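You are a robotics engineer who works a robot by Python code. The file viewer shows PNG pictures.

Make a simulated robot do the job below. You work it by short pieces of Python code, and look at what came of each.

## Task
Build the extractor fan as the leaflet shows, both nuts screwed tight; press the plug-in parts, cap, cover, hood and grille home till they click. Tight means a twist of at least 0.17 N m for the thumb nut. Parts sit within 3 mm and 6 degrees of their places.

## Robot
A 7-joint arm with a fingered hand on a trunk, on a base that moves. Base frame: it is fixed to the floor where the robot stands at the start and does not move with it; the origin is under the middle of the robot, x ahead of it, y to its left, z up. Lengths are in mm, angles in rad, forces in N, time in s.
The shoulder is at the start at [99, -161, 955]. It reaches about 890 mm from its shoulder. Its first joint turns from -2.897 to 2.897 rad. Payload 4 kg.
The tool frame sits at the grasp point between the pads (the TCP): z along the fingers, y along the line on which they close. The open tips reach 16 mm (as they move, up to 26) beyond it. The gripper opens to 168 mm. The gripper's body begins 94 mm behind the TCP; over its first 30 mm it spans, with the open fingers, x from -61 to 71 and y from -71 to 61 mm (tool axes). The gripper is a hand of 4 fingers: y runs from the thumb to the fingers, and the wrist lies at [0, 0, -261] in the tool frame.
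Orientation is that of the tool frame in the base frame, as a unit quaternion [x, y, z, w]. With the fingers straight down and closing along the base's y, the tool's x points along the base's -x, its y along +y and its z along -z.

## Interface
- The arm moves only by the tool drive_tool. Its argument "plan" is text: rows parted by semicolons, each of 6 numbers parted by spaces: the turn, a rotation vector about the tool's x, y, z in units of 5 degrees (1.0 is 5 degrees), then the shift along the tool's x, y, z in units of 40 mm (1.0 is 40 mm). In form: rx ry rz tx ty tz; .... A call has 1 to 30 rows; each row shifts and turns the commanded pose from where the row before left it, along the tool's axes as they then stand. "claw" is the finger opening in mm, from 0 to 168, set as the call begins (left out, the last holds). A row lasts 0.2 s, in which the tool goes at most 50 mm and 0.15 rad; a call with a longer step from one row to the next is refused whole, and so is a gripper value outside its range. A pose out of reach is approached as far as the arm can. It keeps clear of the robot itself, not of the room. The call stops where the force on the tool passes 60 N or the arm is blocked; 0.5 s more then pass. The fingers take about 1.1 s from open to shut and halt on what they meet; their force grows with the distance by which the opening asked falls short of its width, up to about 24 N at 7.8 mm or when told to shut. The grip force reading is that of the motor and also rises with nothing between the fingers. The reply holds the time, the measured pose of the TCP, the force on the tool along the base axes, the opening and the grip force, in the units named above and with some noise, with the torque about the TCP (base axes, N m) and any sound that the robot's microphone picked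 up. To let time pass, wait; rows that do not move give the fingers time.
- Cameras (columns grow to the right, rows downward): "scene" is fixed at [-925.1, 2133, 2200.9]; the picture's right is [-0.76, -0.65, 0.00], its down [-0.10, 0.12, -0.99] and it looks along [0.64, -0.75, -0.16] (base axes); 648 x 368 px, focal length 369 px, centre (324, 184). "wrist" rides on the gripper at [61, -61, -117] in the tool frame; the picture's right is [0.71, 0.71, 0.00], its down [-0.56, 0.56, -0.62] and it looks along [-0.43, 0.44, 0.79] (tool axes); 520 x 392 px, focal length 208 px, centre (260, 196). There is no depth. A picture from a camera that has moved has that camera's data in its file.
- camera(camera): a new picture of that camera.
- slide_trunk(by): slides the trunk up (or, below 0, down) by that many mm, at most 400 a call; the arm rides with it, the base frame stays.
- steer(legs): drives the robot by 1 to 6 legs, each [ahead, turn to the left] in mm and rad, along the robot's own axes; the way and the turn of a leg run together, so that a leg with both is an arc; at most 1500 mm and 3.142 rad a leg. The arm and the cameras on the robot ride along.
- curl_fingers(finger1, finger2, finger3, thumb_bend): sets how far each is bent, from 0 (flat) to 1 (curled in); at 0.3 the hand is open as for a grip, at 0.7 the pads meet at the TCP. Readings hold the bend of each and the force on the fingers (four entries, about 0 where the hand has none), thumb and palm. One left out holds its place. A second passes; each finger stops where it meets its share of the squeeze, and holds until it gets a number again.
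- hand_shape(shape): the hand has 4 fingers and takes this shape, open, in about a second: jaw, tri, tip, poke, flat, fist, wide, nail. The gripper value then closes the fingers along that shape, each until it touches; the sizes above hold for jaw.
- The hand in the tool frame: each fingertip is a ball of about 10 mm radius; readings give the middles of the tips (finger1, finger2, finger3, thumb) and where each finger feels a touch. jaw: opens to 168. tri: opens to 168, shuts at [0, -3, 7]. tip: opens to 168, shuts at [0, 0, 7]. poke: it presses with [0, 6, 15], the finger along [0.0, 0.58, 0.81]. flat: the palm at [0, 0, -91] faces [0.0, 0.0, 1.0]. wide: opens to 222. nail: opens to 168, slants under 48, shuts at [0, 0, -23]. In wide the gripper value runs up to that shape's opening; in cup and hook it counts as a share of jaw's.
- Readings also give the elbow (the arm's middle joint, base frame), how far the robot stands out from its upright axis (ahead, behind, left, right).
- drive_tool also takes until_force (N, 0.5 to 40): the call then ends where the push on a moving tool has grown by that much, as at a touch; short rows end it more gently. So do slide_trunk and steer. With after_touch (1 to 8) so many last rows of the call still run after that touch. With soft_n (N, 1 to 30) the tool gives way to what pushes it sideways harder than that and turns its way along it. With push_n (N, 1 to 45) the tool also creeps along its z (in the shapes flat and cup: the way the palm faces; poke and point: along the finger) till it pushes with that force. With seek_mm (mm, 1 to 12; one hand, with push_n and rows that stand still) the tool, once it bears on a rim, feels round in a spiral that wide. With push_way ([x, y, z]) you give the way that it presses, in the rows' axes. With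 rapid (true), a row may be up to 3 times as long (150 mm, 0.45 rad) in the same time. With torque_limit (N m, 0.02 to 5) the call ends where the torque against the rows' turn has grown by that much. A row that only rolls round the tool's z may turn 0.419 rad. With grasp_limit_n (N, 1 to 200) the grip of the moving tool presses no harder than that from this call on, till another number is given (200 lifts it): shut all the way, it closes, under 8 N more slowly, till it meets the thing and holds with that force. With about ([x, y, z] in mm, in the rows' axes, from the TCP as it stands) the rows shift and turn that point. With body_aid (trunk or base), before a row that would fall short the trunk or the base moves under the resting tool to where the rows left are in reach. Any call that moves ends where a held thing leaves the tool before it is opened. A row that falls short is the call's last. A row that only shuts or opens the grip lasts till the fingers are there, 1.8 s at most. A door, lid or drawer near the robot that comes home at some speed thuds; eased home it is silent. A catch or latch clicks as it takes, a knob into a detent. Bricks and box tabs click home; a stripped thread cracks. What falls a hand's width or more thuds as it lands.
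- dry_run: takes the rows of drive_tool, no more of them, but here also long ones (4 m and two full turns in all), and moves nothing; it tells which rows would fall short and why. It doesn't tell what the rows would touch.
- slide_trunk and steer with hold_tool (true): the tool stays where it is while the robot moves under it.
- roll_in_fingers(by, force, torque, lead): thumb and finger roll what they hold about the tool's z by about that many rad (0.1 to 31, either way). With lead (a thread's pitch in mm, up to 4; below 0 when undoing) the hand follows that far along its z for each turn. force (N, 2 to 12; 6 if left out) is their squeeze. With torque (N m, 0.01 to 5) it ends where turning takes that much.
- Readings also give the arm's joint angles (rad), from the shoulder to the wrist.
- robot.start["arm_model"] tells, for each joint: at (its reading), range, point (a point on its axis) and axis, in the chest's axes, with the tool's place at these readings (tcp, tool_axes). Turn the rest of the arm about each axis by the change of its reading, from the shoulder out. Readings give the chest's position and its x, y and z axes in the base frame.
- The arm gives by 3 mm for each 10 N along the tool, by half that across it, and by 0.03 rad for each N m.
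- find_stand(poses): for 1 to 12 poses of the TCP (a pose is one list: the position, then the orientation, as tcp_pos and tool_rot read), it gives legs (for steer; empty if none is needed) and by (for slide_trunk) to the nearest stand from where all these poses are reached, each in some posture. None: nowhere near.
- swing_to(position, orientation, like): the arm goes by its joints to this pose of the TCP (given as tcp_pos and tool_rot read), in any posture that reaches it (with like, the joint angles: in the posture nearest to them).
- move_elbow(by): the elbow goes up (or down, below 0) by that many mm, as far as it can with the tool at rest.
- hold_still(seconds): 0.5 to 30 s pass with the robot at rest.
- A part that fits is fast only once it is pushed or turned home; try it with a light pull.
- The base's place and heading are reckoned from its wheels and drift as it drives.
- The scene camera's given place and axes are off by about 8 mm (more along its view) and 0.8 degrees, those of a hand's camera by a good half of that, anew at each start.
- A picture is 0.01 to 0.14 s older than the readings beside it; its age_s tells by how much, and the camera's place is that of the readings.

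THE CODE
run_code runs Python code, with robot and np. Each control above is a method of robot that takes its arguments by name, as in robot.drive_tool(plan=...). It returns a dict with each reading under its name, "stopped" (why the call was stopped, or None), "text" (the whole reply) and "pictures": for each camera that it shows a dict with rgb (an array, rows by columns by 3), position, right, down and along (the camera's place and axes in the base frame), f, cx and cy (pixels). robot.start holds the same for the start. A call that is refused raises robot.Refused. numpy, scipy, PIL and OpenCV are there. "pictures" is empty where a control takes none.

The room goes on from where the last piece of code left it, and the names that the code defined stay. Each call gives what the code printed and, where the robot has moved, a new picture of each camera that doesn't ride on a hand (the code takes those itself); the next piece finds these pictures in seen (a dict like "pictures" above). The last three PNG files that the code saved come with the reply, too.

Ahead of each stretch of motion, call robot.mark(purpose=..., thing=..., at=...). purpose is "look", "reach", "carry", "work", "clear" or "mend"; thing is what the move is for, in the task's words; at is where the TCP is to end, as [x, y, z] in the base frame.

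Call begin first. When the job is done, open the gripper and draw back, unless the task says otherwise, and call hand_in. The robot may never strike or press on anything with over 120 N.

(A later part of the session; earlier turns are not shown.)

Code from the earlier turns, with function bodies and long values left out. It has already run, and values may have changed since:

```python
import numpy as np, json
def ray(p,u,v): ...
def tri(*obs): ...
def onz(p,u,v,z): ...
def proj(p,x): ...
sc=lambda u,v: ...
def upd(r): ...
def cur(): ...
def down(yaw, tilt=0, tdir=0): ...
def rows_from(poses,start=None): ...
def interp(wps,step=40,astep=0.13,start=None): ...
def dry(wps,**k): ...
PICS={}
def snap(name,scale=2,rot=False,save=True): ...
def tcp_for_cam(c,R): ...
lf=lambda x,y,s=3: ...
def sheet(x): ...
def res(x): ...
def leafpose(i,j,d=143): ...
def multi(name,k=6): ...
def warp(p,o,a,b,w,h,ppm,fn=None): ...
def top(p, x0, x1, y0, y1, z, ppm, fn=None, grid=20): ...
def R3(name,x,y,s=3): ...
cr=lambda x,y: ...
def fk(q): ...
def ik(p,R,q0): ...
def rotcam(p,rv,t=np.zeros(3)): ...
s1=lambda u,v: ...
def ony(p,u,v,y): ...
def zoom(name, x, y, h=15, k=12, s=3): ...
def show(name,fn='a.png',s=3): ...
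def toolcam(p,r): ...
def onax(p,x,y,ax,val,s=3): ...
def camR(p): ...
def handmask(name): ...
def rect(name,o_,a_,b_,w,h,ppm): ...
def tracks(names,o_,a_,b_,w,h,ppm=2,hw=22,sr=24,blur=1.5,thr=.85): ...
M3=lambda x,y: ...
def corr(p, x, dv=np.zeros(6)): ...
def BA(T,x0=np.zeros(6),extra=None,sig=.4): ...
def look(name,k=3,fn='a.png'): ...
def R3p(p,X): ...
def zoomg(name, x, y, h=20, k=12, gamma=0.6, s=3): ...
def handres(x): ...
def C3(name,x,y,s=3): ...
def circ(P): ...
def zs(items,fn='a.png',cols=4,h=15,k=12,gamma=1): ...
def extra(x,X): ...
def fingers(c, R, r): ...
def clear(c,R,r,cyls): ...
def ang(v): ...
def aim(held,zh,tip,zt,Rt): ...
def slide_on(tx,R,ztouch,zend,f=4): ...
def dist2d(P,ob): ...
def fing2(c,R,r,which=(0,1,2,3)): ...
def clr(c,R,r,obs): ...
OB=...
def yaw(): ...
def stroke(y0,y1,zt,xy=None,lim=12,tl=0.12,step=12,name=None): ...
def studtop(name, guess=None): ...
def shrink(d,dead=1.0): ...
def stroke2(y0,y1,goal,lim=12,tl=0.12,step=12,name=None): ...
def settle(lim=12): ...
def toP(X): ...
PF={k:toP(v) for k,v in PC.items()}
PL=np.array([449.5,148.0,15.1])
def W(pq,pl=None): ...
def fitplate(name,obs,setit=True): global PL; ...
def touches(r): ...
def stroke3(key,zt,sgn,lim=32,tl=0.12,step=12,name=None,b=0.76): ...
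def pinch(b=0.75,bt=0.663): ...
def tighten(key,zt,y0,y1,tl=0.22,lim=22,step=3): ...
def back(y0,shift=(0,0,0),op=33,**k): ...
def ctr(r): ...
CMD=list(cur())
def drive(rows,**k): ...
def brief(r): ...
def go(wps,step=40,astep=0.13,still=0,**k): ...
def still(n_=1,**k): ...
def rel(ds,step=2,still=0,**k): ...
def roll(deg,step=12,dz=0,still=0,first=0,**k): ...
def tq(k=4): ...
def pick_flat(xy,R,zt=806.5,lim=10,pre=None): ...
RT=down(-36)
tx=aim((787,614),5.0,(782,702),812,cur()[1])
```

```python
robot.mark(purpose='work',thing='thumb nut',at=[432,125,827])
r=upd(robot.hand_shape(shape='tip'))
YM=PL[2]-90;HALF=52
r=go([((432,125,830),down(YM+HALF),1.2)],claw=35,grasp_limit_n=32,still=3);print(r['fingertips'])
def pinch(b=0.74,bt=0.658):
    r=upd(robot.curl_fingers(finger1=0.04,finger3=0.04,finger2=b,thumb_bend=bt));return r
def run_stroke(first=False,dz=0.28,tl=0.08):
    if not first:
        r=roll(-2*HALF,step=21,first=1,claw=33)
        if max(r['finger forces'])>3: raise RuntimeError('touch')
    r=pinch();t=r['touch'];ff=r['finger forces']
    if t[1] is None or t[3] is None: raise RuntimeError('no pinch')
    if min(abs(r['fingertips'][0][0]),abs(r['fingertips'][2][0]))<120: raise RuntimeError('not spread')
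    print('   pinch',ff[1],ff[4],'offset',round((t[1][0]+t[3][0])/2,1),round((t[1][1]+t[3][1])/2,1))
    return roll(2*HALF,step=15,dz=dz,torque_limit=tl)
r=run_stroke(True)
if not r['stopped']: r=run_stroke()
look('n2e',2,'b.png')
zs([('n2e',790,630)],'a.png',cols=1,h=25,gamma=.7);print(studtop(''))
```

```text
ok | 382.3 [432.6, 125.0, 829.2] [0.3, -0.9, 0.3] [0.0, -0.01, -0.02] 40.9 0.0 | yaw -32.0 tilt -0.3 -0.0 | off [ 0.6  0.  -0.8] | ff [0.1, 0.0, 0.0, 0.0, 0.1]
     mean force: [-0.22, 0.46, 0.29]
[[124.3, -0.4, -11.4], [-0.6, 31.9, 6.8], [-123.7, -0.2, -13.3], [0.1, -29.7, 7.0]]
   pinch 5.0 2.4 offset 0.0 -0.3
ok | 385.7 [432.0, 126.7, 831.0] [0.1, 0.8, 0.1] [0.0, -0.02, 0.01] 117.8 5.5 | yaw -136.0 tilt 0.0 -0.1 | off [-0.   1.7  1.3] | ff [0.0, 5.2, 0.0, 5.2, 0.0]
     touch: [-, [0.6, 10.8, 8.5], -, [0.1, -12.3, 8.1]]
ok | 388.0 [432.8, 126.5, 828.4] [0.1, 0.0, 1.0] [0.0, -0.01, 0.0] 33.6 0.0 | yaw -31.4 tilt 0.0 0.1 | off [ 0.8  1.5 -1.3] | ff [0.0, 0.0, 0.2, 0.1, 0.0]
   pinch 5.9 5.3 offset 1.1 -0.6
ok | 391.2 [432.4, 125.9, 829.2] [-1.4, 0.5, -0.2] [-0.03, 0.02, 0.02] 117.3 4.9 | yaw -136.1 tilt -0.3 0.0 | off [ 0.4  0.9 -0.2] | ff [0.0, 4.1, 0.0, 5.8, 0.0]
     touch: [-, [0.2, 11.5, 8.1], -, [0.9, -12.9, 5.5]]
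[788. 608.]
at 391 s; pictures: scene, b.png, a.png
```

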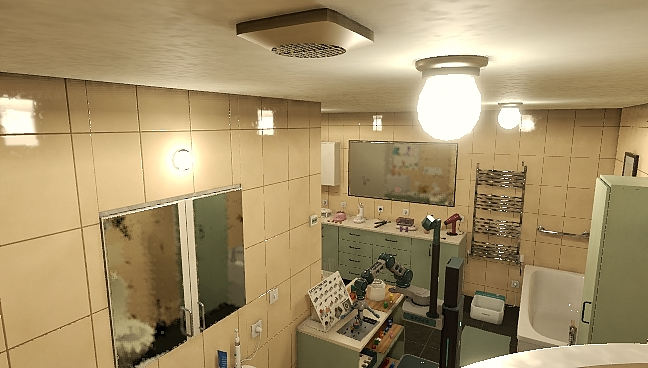

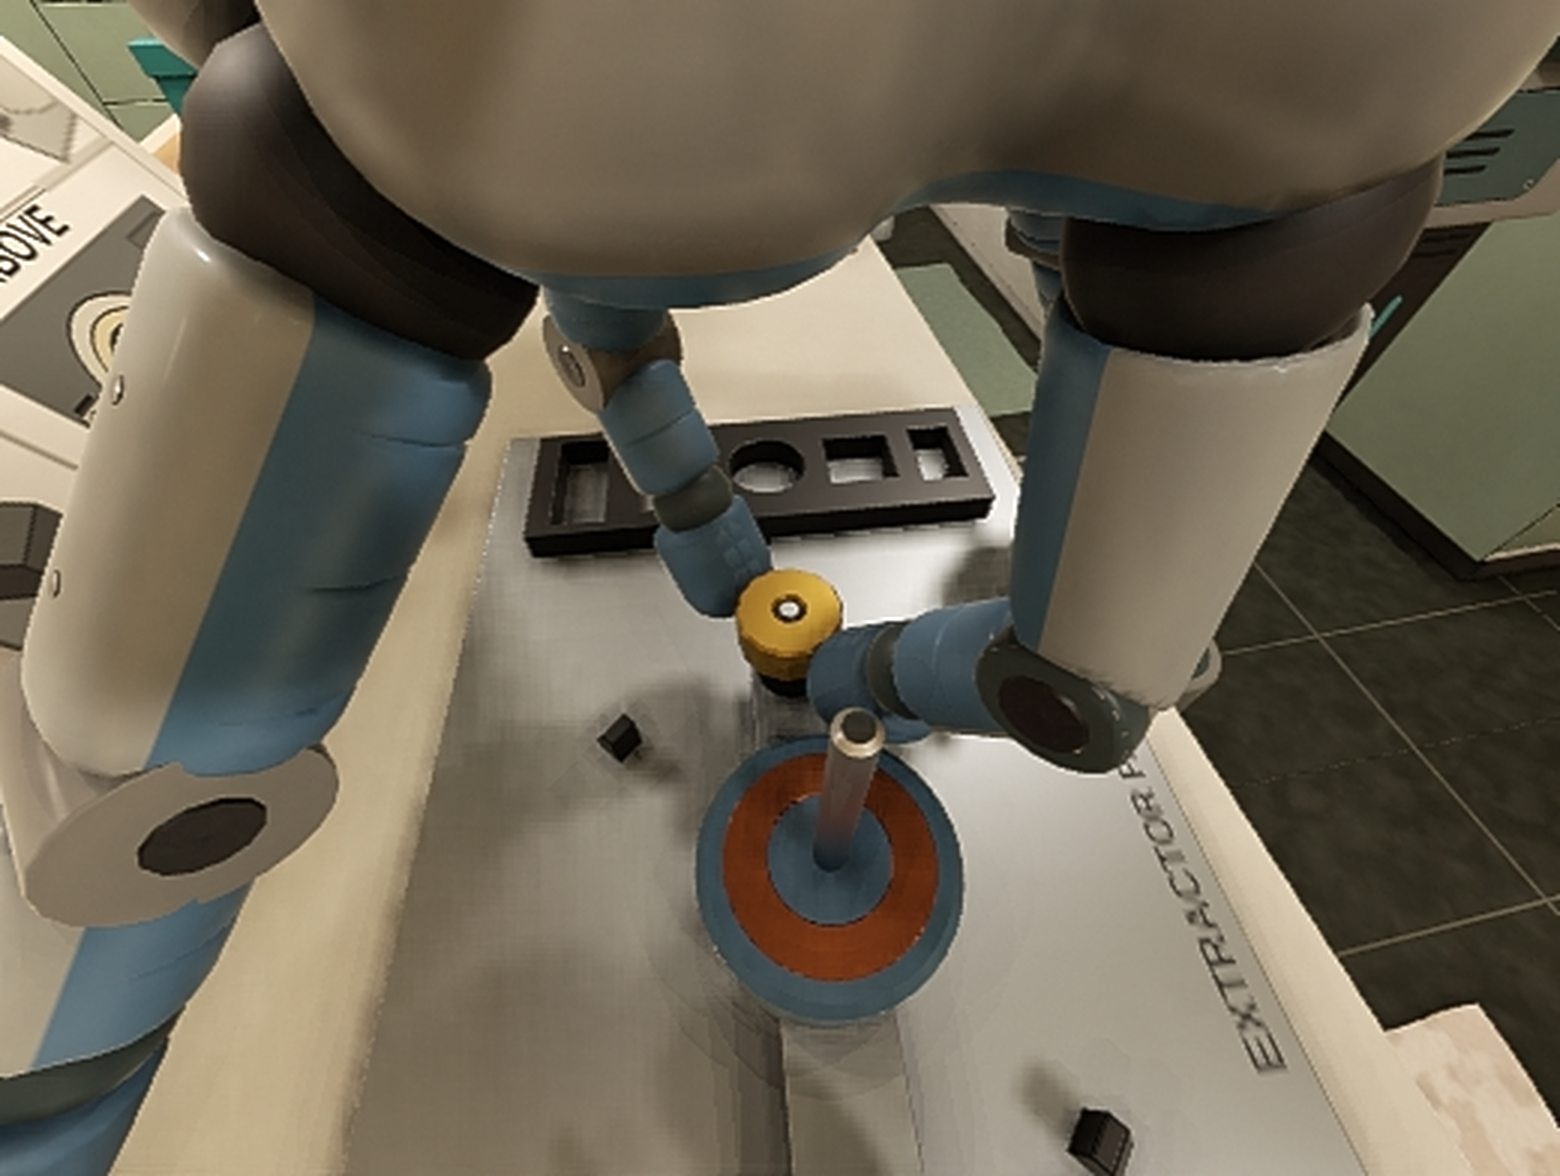

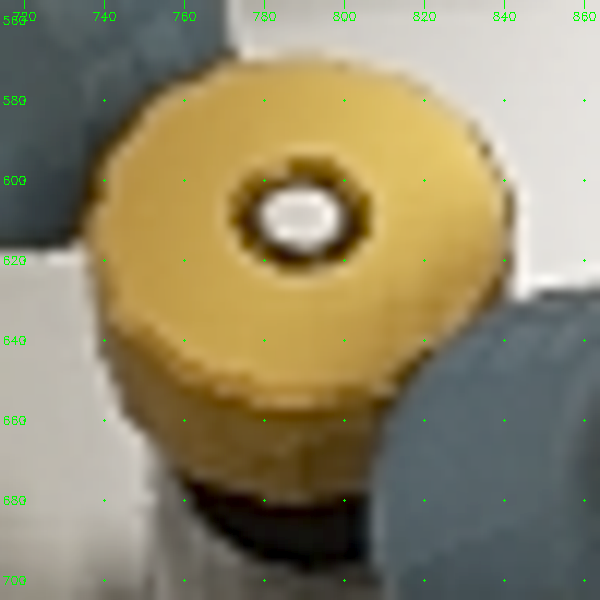

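```python
import inspect
print(cur(), CMD)
```

```text
(array([432.4, 125.9, 829.2]), Rotation.from_matrix(array([[ 7.20024820e-01,  6.93948219e-01, -3.58283044e-04],
                            [ 6.93940213e-01, -7.20018815e-01, -4.45952302e-03],
                            [-3.35264859e-03,  2.96234025e-03, -9.99989992e-01]]))) [array([432.00151271, 124.9993778 , 829.44      ]), Rotation.from_matrix(array([[ 0.71604768,  0.69805138,  0.        ],
                            [ 0.69805138, -0.71604768,  0.        ],
                            [ 0.        ,  0.        , -1.        ]]))]
at 391 s; pictures: none, as the robot has not moved
```

```python
robot.mark(purpose='work',thing='right thumb nut',at=[432,125,827])
for i in range(5):
    r=run_stroke(dz=0.28 if CMD[0][2]>826.7 else 0)
    if r['stopped'] or abs(r['wrist_torque'][2])>0.07 or np.linalg.norm(r['wrist_force'][:2])>3: break
look('n2s7');print(studtop(''))
```

```text
ok | 392.8 [432.1, 126.1, 829.3] [0.1, -0.8, -0.6] [0.0, -0.02, 0.02] 33.9 0.0 | yaw -31.4 tilt 0.1 0.2 | off [ 0.1  1.1 -0.1] | ff [0.0, 0.0, 0.0, 0.0, 0.0]
   pinch 5.3 3.4 offset 0.0 -0.7
ok | 395.8 [433.2, 125.0, 829.5] [1.4, 0.4, -0.3] [-0.02, -0.04, 0.03] 110.1 3.6 | yaw -135.9 tilt -0.4 -0.0 | off [1.2 0.  0.3] | ff [0.0, 4.0, 0.0, 3.1, 0.1]
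     touch: [-, [0.5, 10.2, 7.5], -, [-0.1, -13.3, 6.0]]
ok | 397.5 [433.0, 125.2, 829.5] [-0.1, -1.1, 0.2] [0.02, 0.01, -0.02] 33.7 0.1 | yaw -31.8 tilt 0.1 0.1 | off [1.  0.2 0.3] | ff [0.0, 0.0, 0.1, 0.1, 0.1]
   pinch 5.7 3.3 offset 1.0 -0.1
ok | 400.5 [433.5, 126.4, 829.9] [-0.9, -0.4, 0.0] [-0.01, -0.03, 0.07] 117.8 5.3 | yaw -136.1 tilt -0.3 0.1 | off [1.5 1.4 1. ] | ff [0.0, 4.4, 0.1, 4.7, 0.0]
     touch: [-, [1.4, 11.4, 7.2], -, [-0.6, -13.2, 6.8]]
ok | 402.2 [433.6, 126.6, 829.9] [-0.8, 0.4, 0.0] [-0.03, 0.01, -0.01] 33.1 0.1 | yaw -31.7 tilt 0.1 -0.0 | off [1.6 1.6 1. ] | ff [0.1, 0.0, 0.0, 0.0, 0.0]
   pinch 6.5 4.3 offset 1.2 -0.6
ok | 405.3 [433.1, 126.2, 829.8] [0.5, -0.7, -0.9] [-0.01, -0.03, 0.0] 113.5 4.9 | yaw -136.1 tilt -0.1 0.1 | off [1.1 1.2 1.2] | ff [0.1, 5.4, 0.0, 4.7, 0.0]
     touch: [-, [-0.1, 11.7, 7.9], -, [1.4, -12.6, 5.8]]
ok | 407.0 [433.5, 126.5, 829.8] [-0.5, 0.1, -0.5] [-0.02, 0.0, -0.01] 32.5 0.1 | yaw -31.7 tilt 0.1 0.1 | off [1.5 1.5 1.2] | ff [0.1, 0.1, 0.1, 0.0, 0.0]
   pinch 5.9 3.9 offset -0.2 0.0
ok | 410.1 [432.4, 126.4, 829.2] [1.0, -0.3, -0.5] [0.02, -0.01, 0.01] 114.1 4.2 | yaw -136.1 tilt -0.3 0.1 | off [0.4 1.4 0.9] | ff [0.0, 4.8, 0.0, 3.6, 0.1]
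     touch: [-, [0.6, 11.3, 8.0], -, [-0.1, -12.9, 7.2]]
ok | 411.8 [433.6, 126.4, 829.3] [0.4, -0.3, -0.2] [-0.01, 0.02, 0.01] 31.5 0.0 | yaw -31.6 tilt 0.1 0.3 | off [1.6 1.4 1. ] | ff [0.0, 0.0, 0.1, 0.0, 0.0]
   pinch 5.9 4.2 offset 0.2 -0.7
ok | 414.8 [432.6, 126.7, 829.3] [0.5, -0.9, 0.6] [-0.01, 0.01, 0.02] 114.3 2.4 | yaw -136.0 tilt -0.2 -0.1 | off [0.6 1.7 1.3] | ff [0.0, 3.1, 0.0, 2.2, 0.0]
     touch: [-, [0.6, 10.2, 8.2], -, [-1.8, -14.5, 6.7]]
[788. 609.]
at 415 s; pictures: scene, a.png
```

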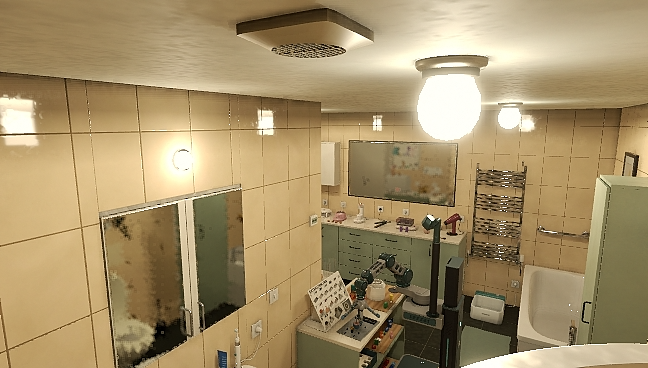

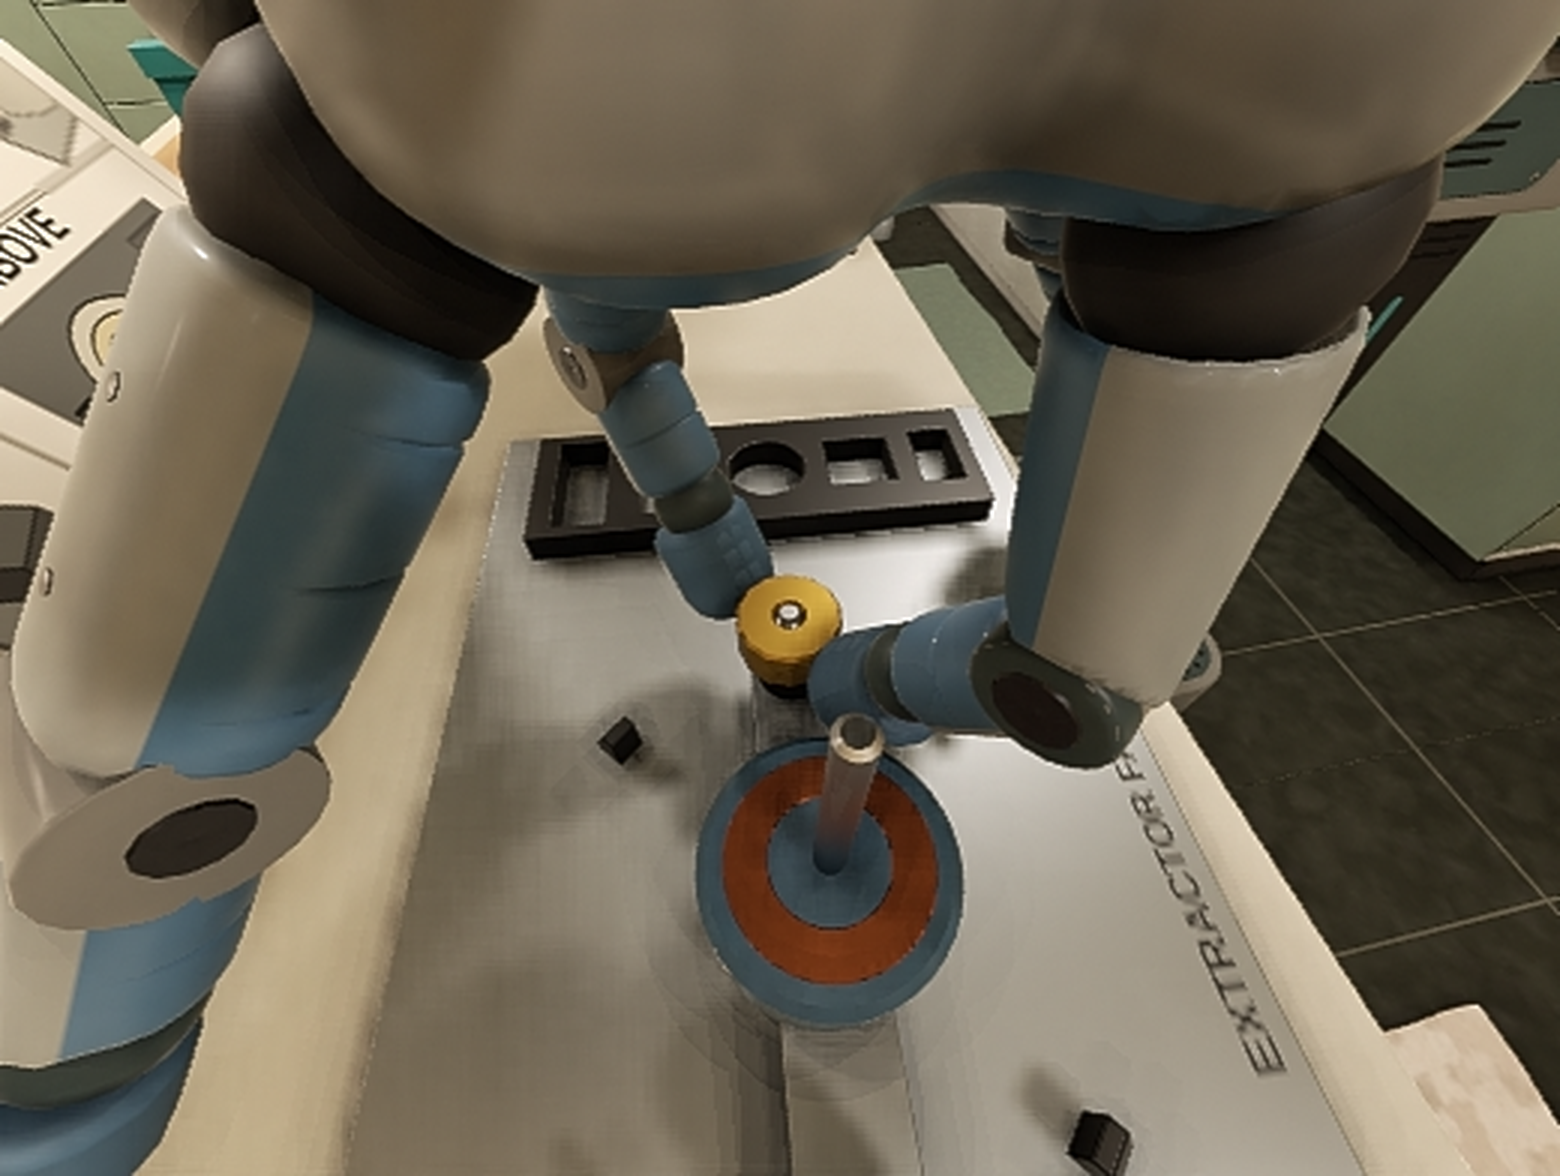

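```python
print([k for k in PICS if k.startswith('n2') or k.startswith('n1')])
ks=[k for k in PICS if k.startswith('n2')][-3:]
zs([(k,790,620) for k in ks],'z.png',3,70,7)
```

```text
['n1a', 'n1b', 'n1c', 'n1d', 'n1e', 'n1f', 'n1g', 'n1h', 'n1i', 'n1j', 'n1k', 'n1l', 'n1m', 'n1n', 'n1o', 'n1p', 'n1q', 'n1r', 'n1s', 'n1t', 'n1u', 'n1v', 'n1w', 'n1x', 'n1y', 'n1z', 'n1A', 'n1B', 'n1C', 'n1D', 'n1E', 'n2a', 'n2b', 'n2c', 'n2d', 'n2e', 'n2s7']
at 415 s; pictures: none, as the robot has not moved
```

```python
import os
print(os.getcwd(), os.listdir('.')[:30])
zs([(k,790,620) for k in ['n2e','n2s7']],'a.png',2,25,14)
```

```text
/workdir/runs/start0 ['now.json', '.link', 's0.png', '.new', 'a.png', 'leaf1.png', '.mark', 'c.png', '.shown', 'z.png', 'printed.txt', 'w0.png', 'pics', 'b.png']
at 415 s; pictures: a.png
```

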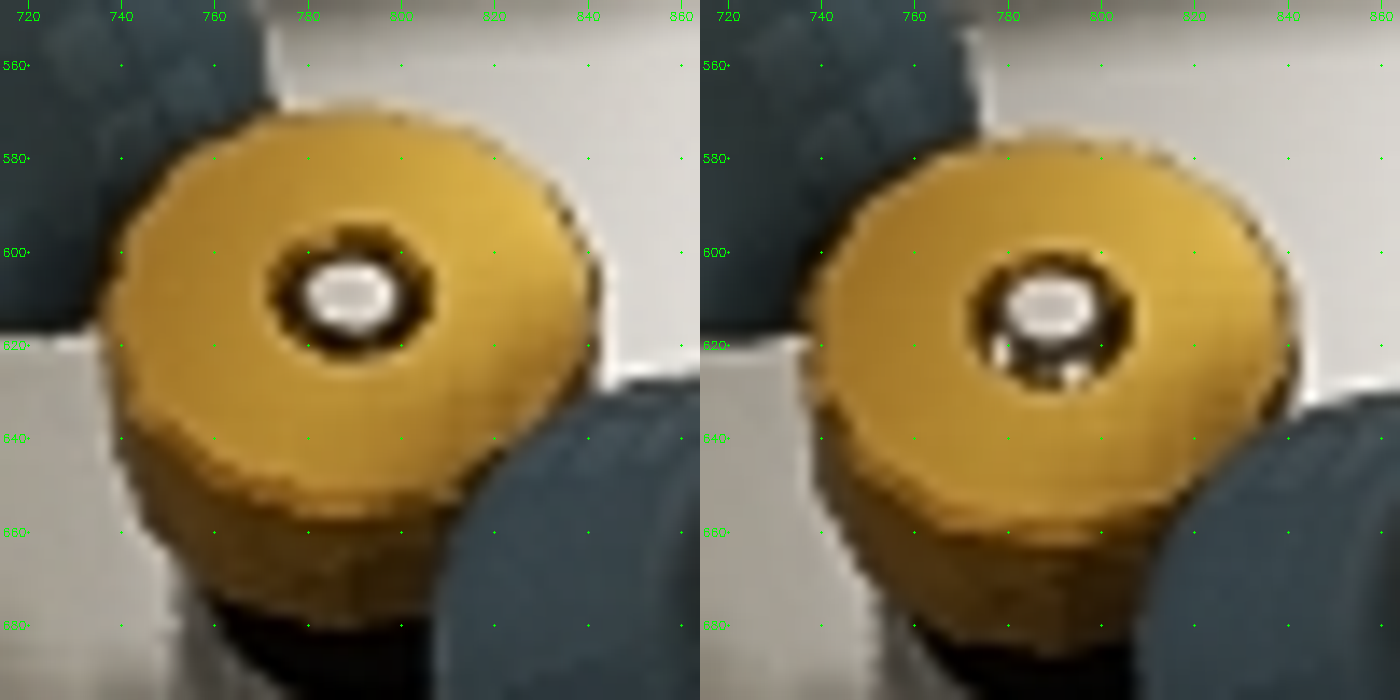

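```python
CMD[0]=CMD[0]+np.array([0,0,0])
for i in range(5):
    r=run_stroke(dz=0.28 if cur()[0][2]>826.9 else 0)
    if r['stopped'] or abs(r['wrist_torque'][2])>0.08 or np.linalg.norm(r['wrist_force'][:2])>3: break
look('n2s12',fn=None)
zs([(k,790,620) for k in ['n2s7','n2s12']],'a.png',2,25,14)
```

```text
ok | 416.4 [432.4, 126.9, 828.9] [1.1, -0.6, 0.4] [0.01, -0.02, -0.02] 33.6 0.1 | yaw -31.8 tilt -0.0 0.4 | off [0.4 1.9 0.9] | ff [0.0, 0.0, 0.0, 0.1, 0.0]
   pinch 5.5 3.4 offset 0.6 -0.8
ok | 419.4 [430.8, 126.8, 830.0] [0.4, -0.5, -0.1] [-0.03, -0.02, 0.03] 113.9 4.9 | yaw -136.0 tilt -0.0 0.1 | off [-1.2  1.8  2.2] | ff [0.0, 4.7, 0.0, 4.2, 0.1]
     touch: [-, [-0.3, 12.2, 8.3], -, [1.2, -13.3, 7.6]]
ok | 421.1 [431.3, 127.1, 830.3] [-0.6, 0.0, 0.5] [-0.01, 0.02, 0.01] 32.6 0.0 | yaw -31.8 tilt 0.1 -0.0 | off [-0.7  2.1  2.5] | ff [0.0, 0.0, 0.0, 0.1, 0.0]
   pinch 6.0 3.4 offset -0.2 -1.4
ok | 424.1 [432.7, 125.4, 829.1] [1.1, -1.5, 0.6] [-0.06, 0.01, 0.02] 113.2 4.7 | yaw -136.1 tilt 0.0 -0.1 | off [0.7 0.4 1.6] | ff [0.0, 5.2, 0.0, 4.7, 0.0]
     touch: [-, [0.1, 10.9, 8.0], -, [-0.3, -13.3, 6.5]]
ok | 425.8 [432.6, 127.5, 828.3] [0.9, 0.5, -1.1] [-0.02, 0.01, -0.02] 33.7 0.0 | yaw -31.7 tilt -0.1 -0.1 | off [0.6 2.5 0.8] | ff [0.0, 0.1, 0.0, 0.0, 0.0]
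   pinch 6.3 4.4 offset 0.7 -0.4
ok | 428.7 [432.1, 126.7, 829.5] [-0.6, -0.1, 0.3] [-0.01, 0.03, -0.01] 113.4 4.8 | yaw -136.3 tilt -0.3 0.0 | off [0.1 1.7 2.3] | ff [0.1, 4.4, 0.1, 4.8, 0.0]
     touch: [-, [1.3, 12.2, 8.6], -, [-0.8, -12.9, 7.0]]
ok | 430.4 [432.7, 125.7, 829.1] [0.0, 0.3, 0.5] [-0.01, 0.0, 0.03] 32.1 0.1 | yaw -31.7 tilt 0.1 0.1 | off [0.7 0.7 1.9] | ff [0.0, 0.1, 0.1, 0.0, 0.0]
   pinch 5.8 3.0 offset 0.6 -0.4
ok | 433.6 [432.8, 126.7, 829.0] [1.5, -0.3, 0.0] [-0.03, -0.05, 0.0] 113.8 5.7 | yaw -136.3 tilt -0.2 -0.1 | off [0.8 1.7 2.1] | ff [0.0, 6.1, 0.1, 4.9, 0.1]
     touch: [-, [1.2, 10.2, 8.4], -, [-0.3, -12.8, 6.7]]
ok | 435.2 [432.5, 127.1, 829.2] [-0.1, 0.0, 0.2] [-0.01, -0.01, 0.01] 32.7 0.1 | yaw -31.8 tilt 0.3 0.0 | off [0.5 2.1 2.3] | ff [0.0, 0.1, 0.0, 0.1, 0.1]
   pinch 6.5 4.1 offset 0.4 -0.1
ok | 438.2 [432.4, 124.7, 829.1] [0.6, -1.7, 0.1] [-0.05, -0.02, 0.02] 113.4 5.3 | yaw -136.1 tilt -0.0 -0.3 | off [ 0.4 -0.3  2.5] | ff [0.0, 5.6, 0.0, 5.1, 0.1]
     touch: [-, [-1.0, 11.3, 8.1], -, [1.9, -13.2, 6.1]]
at 438 s; pictures: scene, a.png
```

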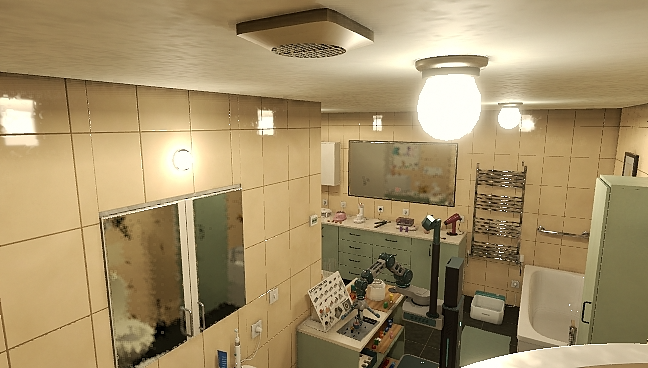

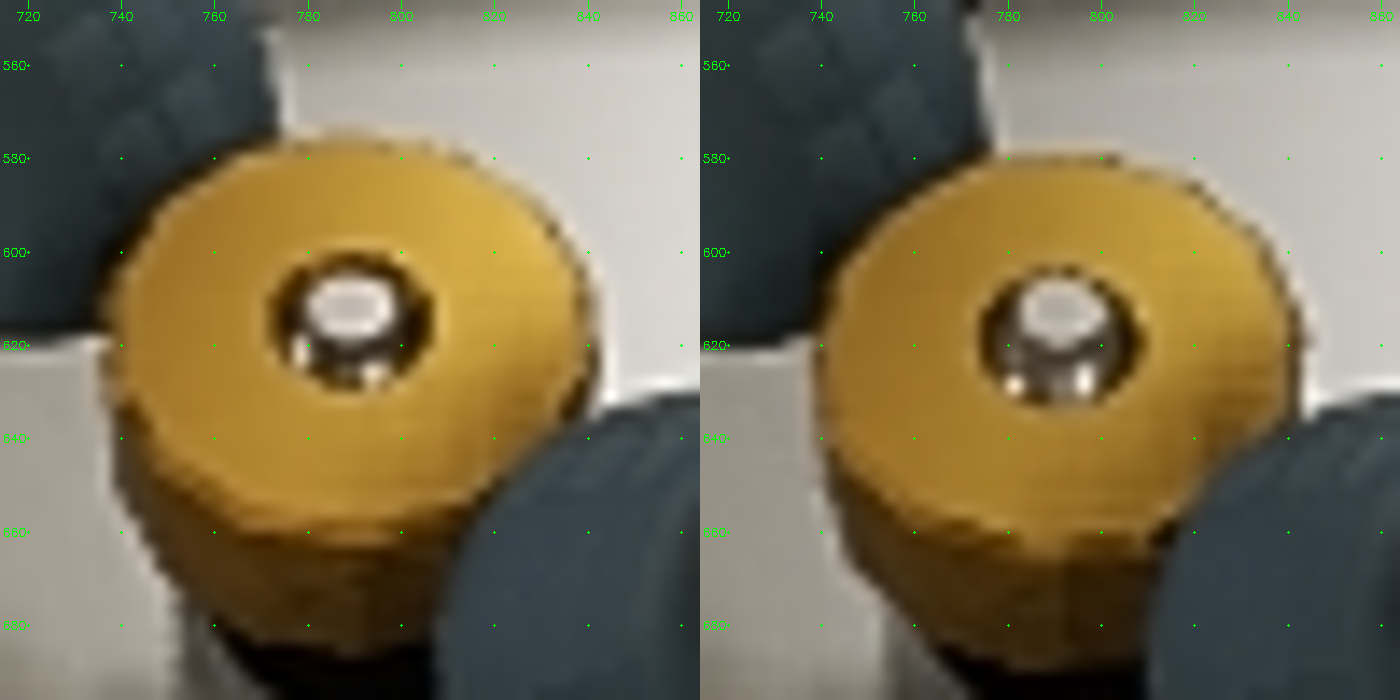

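```python
for i in range(4):
    r=run_stroke(dz=0.25)
    if r['stopped'] or abs(r['wrist_torque'][2])>0.08 or np.linalg.norm(r['wrist_force'][:2])>3: break
look('n2s16',fn=None)
zs([(k,790,620) for k in ['n2s12','n2s16']],'a.png',2,25,14)
```

```text
ok | 440.0 [432.2, 126.4, 828.7] [-0.9, -0.2, -1.1] [-0.01, -0.03, 0.0] 33.0 0.0 | yaw -31.7 tilt -0.0 -0.1 | off [0.2 1.4 2.1] | ff [0.0, 0.1, 0.0, 0.0, 0.0]
   pinch 6.2 4.6 offset 0.1 0.2
ok | 443.0 [432.1, 125.8, 828.9] [0.3, -0.4, -0.2] [0.0, -0.03, 0.04] 113.0 4.8 | yaw -136.2 tilt 0.0 0.0 | off [0.1 0.8 2.5] | ff [0.0, 5.6, 0.1, 4.9, 0.1]
     touch: [-, [0.8, 12.2, 8.2], -, [-0.1, -12.4, 5.6]]
ok | 444.6 [433.3, 126.6, 829.6] [-0.2, 0.2, -0.2] [0.0, 0.04, 0.01] 34.2 0.1 | yaw -31.9 tilt 0.1 0.1 | off [1.3 1.6 3.2] | ff [0.1, 0.0, 0.1, 0.1, 0.1]
   pinch 6.2 4.0 offset 0.9 -0.9
ok | 447.8 [432.1, 124.7, 829.8] [0.1, -1.0, 1.3] [-0.03, 0.02, 0.01] 113.5 3.5 | yaw -136.3 tilt 0.1 -0.2 | off [ 0.1 -0.3  3.7] | ff [0.0, 3.9, 0.1, 2.5, 0.0]
     touch: [-, [0.9, 10.6, 8.8], -, [-0.7, -14.3, 7.2]]
ok | 449.5 [431.4, 126.9, 829.2] [0.1, -0.1, 0.6] [0.01, 0.02, 0.05] 32.7 0.1 | yaw -31.9 tilt 0.2 0.2 | off [-0.6  1.9  3.1] | ff [0.0, 0.0, 0.0, 0.1, 0.0]
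   pinch 5.9 3.5 offset -0.2 -0.8
ok | 452.6 [433.7, 125.0, 829.5] [2.7, 0.2, 0.1] [-0.05, -0.05, 0.0] 113.5 3.4 | yaw -136.2 tilt -0.3 0.0 | off [1.7 0.  3.6] | ff [0.0, 4.1, 0.1, 2.2, 0.0]
     touch: [-, [0.9, 10.6, 7.4], -, [-1.1, -14.5, 5.4]]
ok | 454.4 [432.2, 126.1, 828.9] [0.1, 0.4, -0.5] [0.0, 0.02, -0.02] 32.4 0.2 | yaw -32.3 tilt 0.0 0.1 | off [0.2 1.1 3. ] | ff [0.0, 0.0, 0.0, 0.0, 0.0]
   pinch 6.1 3.2 offset 0.5 -0.9
ok | 457.6 [433.0, 125.8, 828.4] [1.5, -0.8, 1.4] [-0.01, -0.03, 0.06] 113.6 4.4 | yaw -136.2 tilt -0.2 -0.2 | off [1.  0.8 2.8] | ff [0.0, 5.2, 0.0, 4.0, 0.0]
     touch: [-, [-0.2, 10.6, 8.0], -, [0.5, -12.6, 6.4]]
at 458 s; pictures: scene, a.png
```

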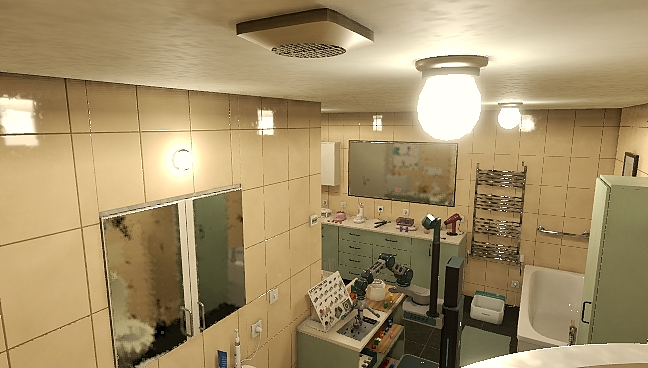

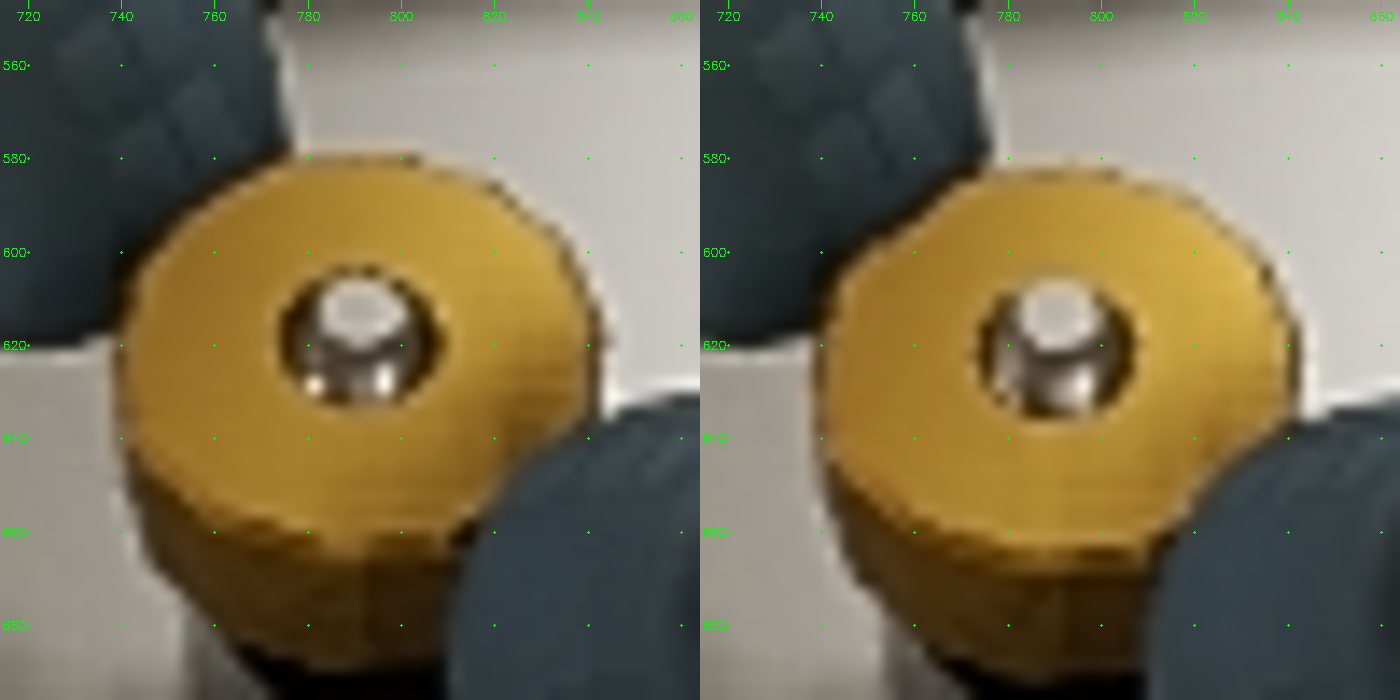

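```python
CMD[0]=np.array([432.2,125.8,828.8])
t_=tq(3)
if t_<0.06:
  for i in range(2):
    r=run_stroke(dz=0)
    if r['stopped'] or abs(r['wrist_torque'][2])>0.07 or np.linalg.norm(r['wrist_force'][:2])>3: break
look('n2s18',fn=None)
zs([(k,790,620) for k in ['n2s16','n2s18']],'a.png',2,25,14)
```

```text
torque z [0.02, 0.03, 0.02] 0.023
ok | 460.1 [432.9, 126.3, 830.0] [0.4, 0.3, 0.4] [0.03, 0.01, 0.02] 31.7 0.0 | yaw -31.8 tilt -0.0 -0.1 | off [0.7 0.5 1.2] | ff [0.0, 0.0, 0.1, 0.0, 0.1]
   pinch 5.9 4.2 offset -0.3 -0.9
ok | 463.1 [432.4, 125.1, 828.9] [2.0, 0.0, -0.2] [-0.04, -0.05, 0.01] 113.7 3.5 | yaw -136.6 tilt -0.4 -0.0 | off [ 0.2 -0.7  0.1] | ff [0.0, 4.1, 0.0, 2.9, 0.1]
     touch: [-, [1.4, 10.9, 6.9], -, [-1.6, -14.7, 7.1]]
ok | 464.8 [431.9, 125.3, 829.1] [0.1, -0.1, 0.0] [0.01, 0.01, -0.02] 31.8 0.0 | yaw -31.8 tilt -0.1 0.1 | off [-0.3 -0.5  0.3] | ff [0.1, 0.1, 0.0, 0.0, 0.1]
   pinch 6.3 4.0 offset 0.7 -0.2
ok | 468.1 [432.5, 125.8, 829.1] [2.0, -0.8, -0.4] [-0.04, -0.06, 0.0] 113.4 5.1 | yaw -136.2 tilt -0.3 0.0 | off [0.3 0.  0.3] | ff [0.0, 5.7, 0.1, 3.6, 0.0]
     touch: [-, [0.7, 11.4, 7.2], -, [-0.9, -13.1, 6.2]]
at 468 s; pictures: scene, a.png
```

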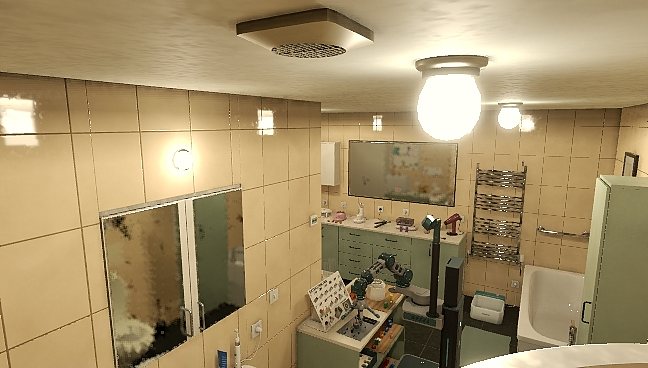

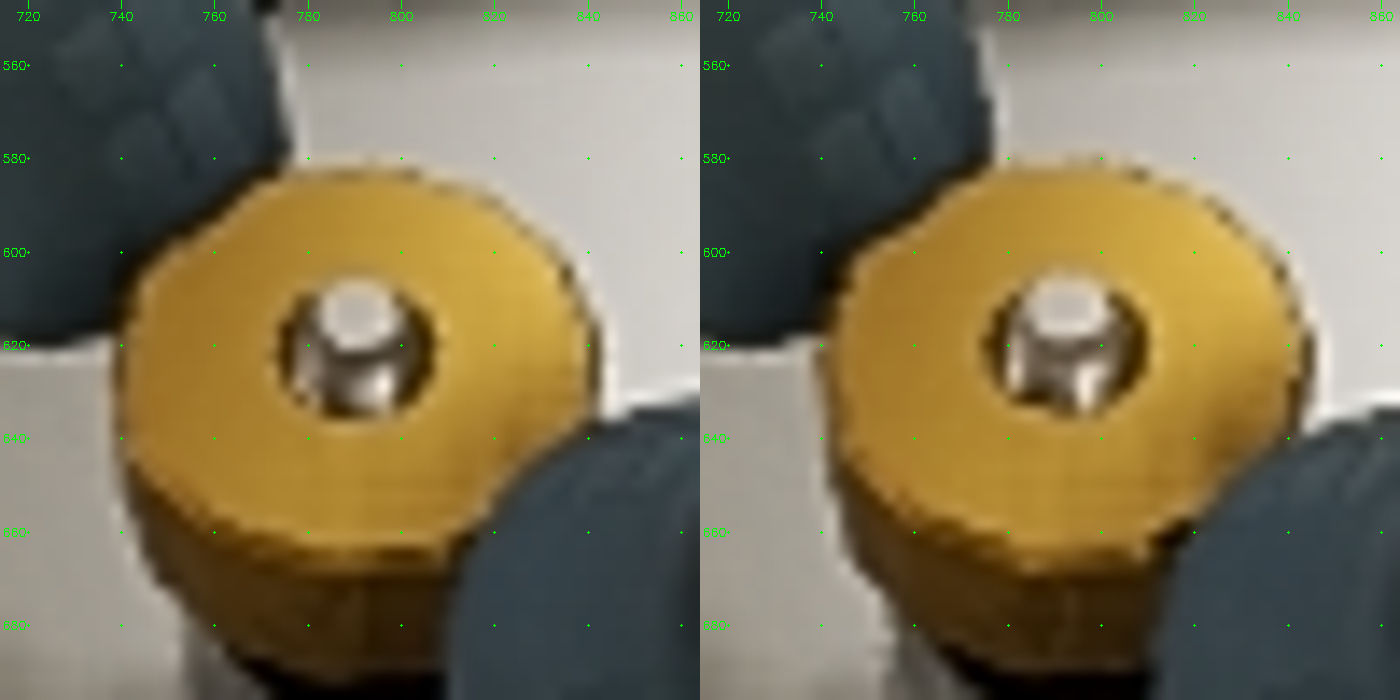

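```python
for i in range(2):
    r=run_stroke(dz=0,tl=0.07)
    if r['stopped'] or abs(r['wrist_torque'][2])>0.06 or np.linalg.norm(r['wrist_force'][:2])>3.2: break
look('n2s20',fn=None)
zs([(k,790,620) for k in ['n2s18','n2s20']],'a.png',2,25,14)
```

```text
ok | 469.9 [431.7, 125.8, 829.0] [-0.5, 1.0, 0.4] [0.01, 0.01, 0.0] 31.6 0.0 | yaw -32.2 tilt 0.0 0.1 | off [-0.5  0.   0.2] | ff [0.1, 0.1, 0.1, 0.0, 0.0]
   pinch 6.3 3.7 offset 0.5 -0.8
ok | 473.1 [434.2, 125.9, 829.5] [1.7, -1.7, 0.5] [0.0, 0.01, 0.02] 113.9 3.2 | yaw -136.6 tilt -0.2 0.2 | off [2.  0.1 0.7] | ff [0.0, 4.1, 0.1, 1.9, 0.0]
     touch: [-, [0.6, 11.1, 7.2], -, [-1.2, -14.3, 8.6]]
ok | 474.8 [432.0, 124.8, 829.7] [-0.9, -1.0, -0.3] [-0.02, -0.02, 0.0] 33.4 0.1 | yaw -32.0 tilt 0.1 0.1 | off [-0.2 -1.   0.9] | ff [0.0, 0.1, 0.0, 0.0, 0.1]
   pinch 6.3 4.2 offset 0.4 -0.5
ok | 477.9 [431.8, 125.8, 827.4] [1.8, -1.0, -0.2] [0.0, -0.01, 0.03] 113.7 3.3 | yaw -136.2 tilt -0.1 -0.1 | off [-0.4  0.  -1.4] | ff [0.1, 4.1, 0.0, 2.8, 0.0]
     touch: [-, [0.9, 11.1, 8.2], -, [-1.4, -13.4, 7.3]]
at 478 s; pictures: scene, a.png
```

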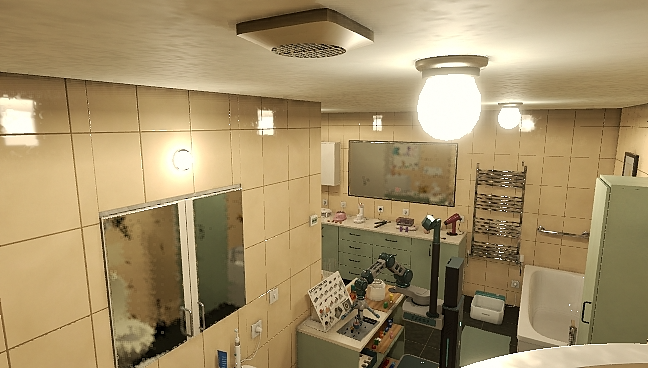

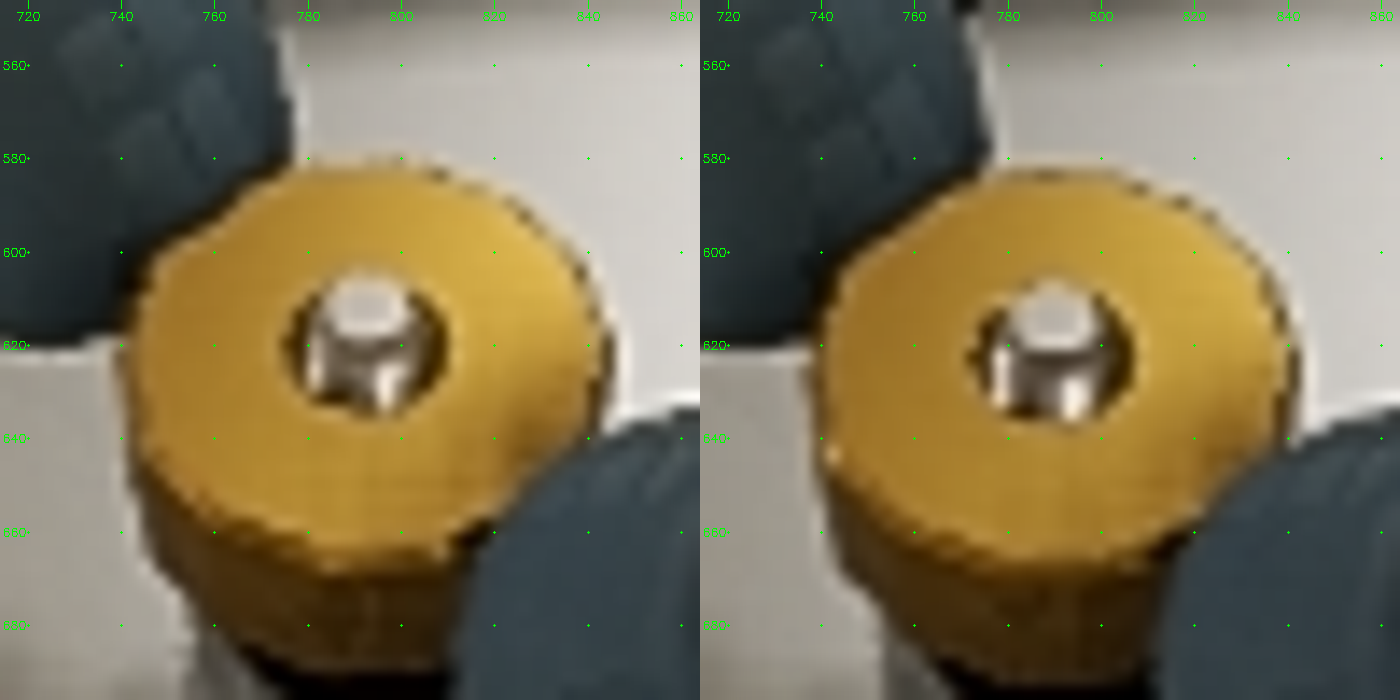

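```python
print(OB)
c=np.array([432.3,125.7,828.3])
for ps in (-118,-122,-128.7,-135,-140,-144):
    print(ps,[ (rt,clr(c,down(ps),rt,OB)) for rt in (22,27,32,45,60,94)][0:6:1])
```

```text
{'hood': ('c', 583.5, -307.5, 72, 898), 'green': ('b', 429.7, -204, 9.6, 16, 5, 829), 'yel': ('c', 460.6, -342, 12.5, 836), 'spacer': ('c', 438, -299.5, 8, 801), 'filt': ('c', 529, -510, 52, 793), 'knob': ('c', 529, -510, 10, 813)}
-118 [(22, {'hood': 335.8, 'green': 257.2, 'yel': 399.3, 'spacer': 364.3, 'filt': 541.1, 'knob': 580.4}), (27, {'hood': 333.3, 'green': 254.1, 'yel': 396.3, 'spacer': 361.3, 'filt': 538.3, 'knob': 577.5}), (32, {'hood': 330.8, 'green': 251.0, 'yel': 393.2, 'spacer': 358.2, 'filt': 535.4, 'knob': 574.7}), (45, {'hood': 324.4, 'green': 242.9, 'yel': 385.4, 'spacer': 350.2, 'filt': 528.1, 'knob': 567.3}), (60, {'hood': 317.2, 'green': 232.2, 'yel': 376.3, 'spacer': 339.2, 'filt': 518.5, 'knob': 558.4}), (94, {'hood': 297.7, 'green': 205.1, 'yel': 350.0, 'spacer': 312.4, 'filt': 493.7, 'knob': 533.5})]
-122 [(22, {'hood': 333.0, 'green': 259.4, 'yel': 401.7, 'spacer': 366.5, 'filt': 543.7, 'knob': 583.0}), (27, {'hood': 330.3, 'green': 256.4, 'yel': 398.8, 'spacer': 363.6, 'filt': 541.0, 'knob': 580.3}), (32, {'hood': 327.6, 'green': 253.5, 'yel': 396.0, 'spacer': 360.7, 'filt': 538.4, 'knob': 577.6}), (45, {'hood': 320.7, 'green': 245.8, 'yel': 388.6, 'spacer': 353.2, 'filt': 531.5, 'knob': 570.7}), (60, {'hood': 312.8, 'green': 235.7, 'yel': 380.1, 'spacer': 342.7, 'filt': 522.5, 'knob': 562.4}), (94, {'hood': 291.2, 'green': 210.6, 'yel': 355.7, 'spacer': 317.7, 'filt': 499.6, 'knob': 539.4})]
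-128.7 [(22, {'hood': 328.8, 'green': 263.5, 'yel': 406.1, 'spacer': 370.7, 'filt': 545.0, 'knob': 584.3}), (27, {'hood': 325.8, 'green': 260.8, 'yel': 403.6, 'spacer': 368.1, 'filt': 542.5, 'knob': 581.7}), (32, {'hood': 322.8, 'green': 258.2, 'yel': 401.1, 'spacer': 365.5, 'filt': 539.9, 'knob': 579.2}), (45, {'hood': 315.0, 'green': 251.4, 'yel': 394.6, 'spacer': 358.9, 'filt': 533.4, 'knob': 572.6}), (60, {'hood': 306.2, 'green': 242.4, 'yel': 387.1, 'spacer': 349.4, 'filt': 524.6, 'knob': 564.6}), (94, {'hood': 281.2, 'green': 221.0, 'yel': 366.2, 'spacer': 327.8, 'filt': 502.7, 'knob': 542.6})]
-135 [(22, {'hood': 325.6, 'green': 267.1, 'yel': 405.7, 'spacer': 374.1, 'filt': 540.9, 'knob': 580.2}), (27, {'hood': 322.3, 'green': 264.9, 'yel': 403.1, 'spacer': 371.7, 'filt': 538.1, 'knob': 577.3}), (32, {'hood': 319.0, 'green': 262.6, 'yel': 400.6, 'spacer': 369.4, 'filt': 535.2, 'knob': 574.5}), (45, {'hood': 310.6, 'green': 257.0, 'yel': 394.0, 'spacer': 363.4, 'filt': 527.9, 'knob': 567.1}), (60, {'hood': 300.9, 'green': 249.5, 'yel': 386.4, 'spacer': 354.8, 'filt': 518.2, 'knob': 558.1}), (94, {'hood': 273.3, 'green': 231.9, 'yel': 365.2, 'spacer': 335.8, 'filt': 493.3, 'knob': 533.1})]
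-140 [(22, {'hood': 323.4, 'green': 263.5, 'yel': 402.3, 'spacer': 370.6, 'filt': 538.1, 'knob': 577.3}), (27, {'hood': 320.0, 'green': 261.0, 'yel': 399.5, 'spacer': 367.9, 'filt': 535.0, 'knob': 574.2}), (32, {'hood': 316.5, 'green': 258.4, 'yel': 396.7, 'spacer': 365.3, 'filt': 531.9, 'knob': 571.1}), (45, {'hood': 307.7, 'green': 252.0, 'yel': 389.5, 'spacer': 358.7, 'filt': 524.0, 'knob': 563.2}), (60, {'hood': 297.4, 'green': 243.6, 'yel': 381.1, 'spacer': 349.2, 'filt': 513.7, 'knob': 553.5}), (94, {'hood': 268.0, 'green': 223.8, 'yel': 357.3, 'spacer': 327.5, 'filt': 486.6, 'knob': 526.4})]
-144 [(22, {'hood': 322.0, 'green': 260.8, 'yel': 399.9, 'spacer': 368.0, 'filt': 536.0, 'knob': 575.3}), (27, {'hood': 318.5, 'green': 258.1, 'yel': 396.9, 'spacer': 365.2, 'filt': 532.8, 'knob': 572.0}), (32, {'hood': 314.9, 'green': 255.4, 'yel': 393.9, 'spacer': 362.4, 'filt': 529.6, 'knob': 568.8}), (45, {'hood': 305.7, 'green': 248.4, 'yel': 386.3, 'spacer': 355.2, 'filt': 521.3, 'knob': 560.4}), (60, {'hood': 295.2, 'green': 239.2, 'yel': 377.3, 'spacer': 345.1, 'filt': 510.4, 'knob': 550.3}), (94, {'hood': 264.5, 'green': 217.1, 'yel': 351.5, 'spacer': 321.3, 'filt': 481.9, 'knob': 521.6})]
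at 478 s; pictures: none, as the robot has not moved
```

```python
sh=W((0.1,35.6));ln=W((0,91.2))
OBM={'motor':('c',sh[0],sh[1],23,832),'shaft':('c',sh[0],sh[1],3,881),'nutL':('c',ln[0],ln[1],12,828)}
print(sh,ln)
for ps in (-116,-120,-124,-128.7,-135,-140,-144):
    print(ps,[ (rt,min(clr(c,down(ps),rt,OBM).values())) for rt in (22,27,32,45,60,94)])
```

```text
[425.75429579 180.78258807   0.        ] [419.58286108 236.03911161   0.        ]
-116 [(22, 0.6), (27, -1.2), (32, -2.6), (45, -3.1), (60, -0.1), (94, 23.1)]
-120 [(22, 2.6), (27, 1.2), (32, 0.1), (45, 0.2), (60, 3.7), (94, 26.7)]
-124 [(22, 4.7), (27, 3.5), (32, 2.8), (45, 3.4), (60, 7.5), (94, 30.4)]
-128.7 [(22, 6.7), (27, 5.7), (32, 5.4), (45, 6.3), (60, 10.9), (94, 33.9)]
-135 [(22, 3.3), (27, 2.0), (32, 1.1), (45, 1.4), (60, 5.0), (94, 28.0)]
-140 [(22, 0.8), (27, -1.0), (32, -2.3), (45, -2.8), (60, 0.3), (94, 23.5)]
-144 [(22, -1.1), (27, -3.3), (32, -5.0), (45, -6.2), (60, -3.5), (94, 20.0)]
at 478 s; pictures: none, as the robot has not moved
```

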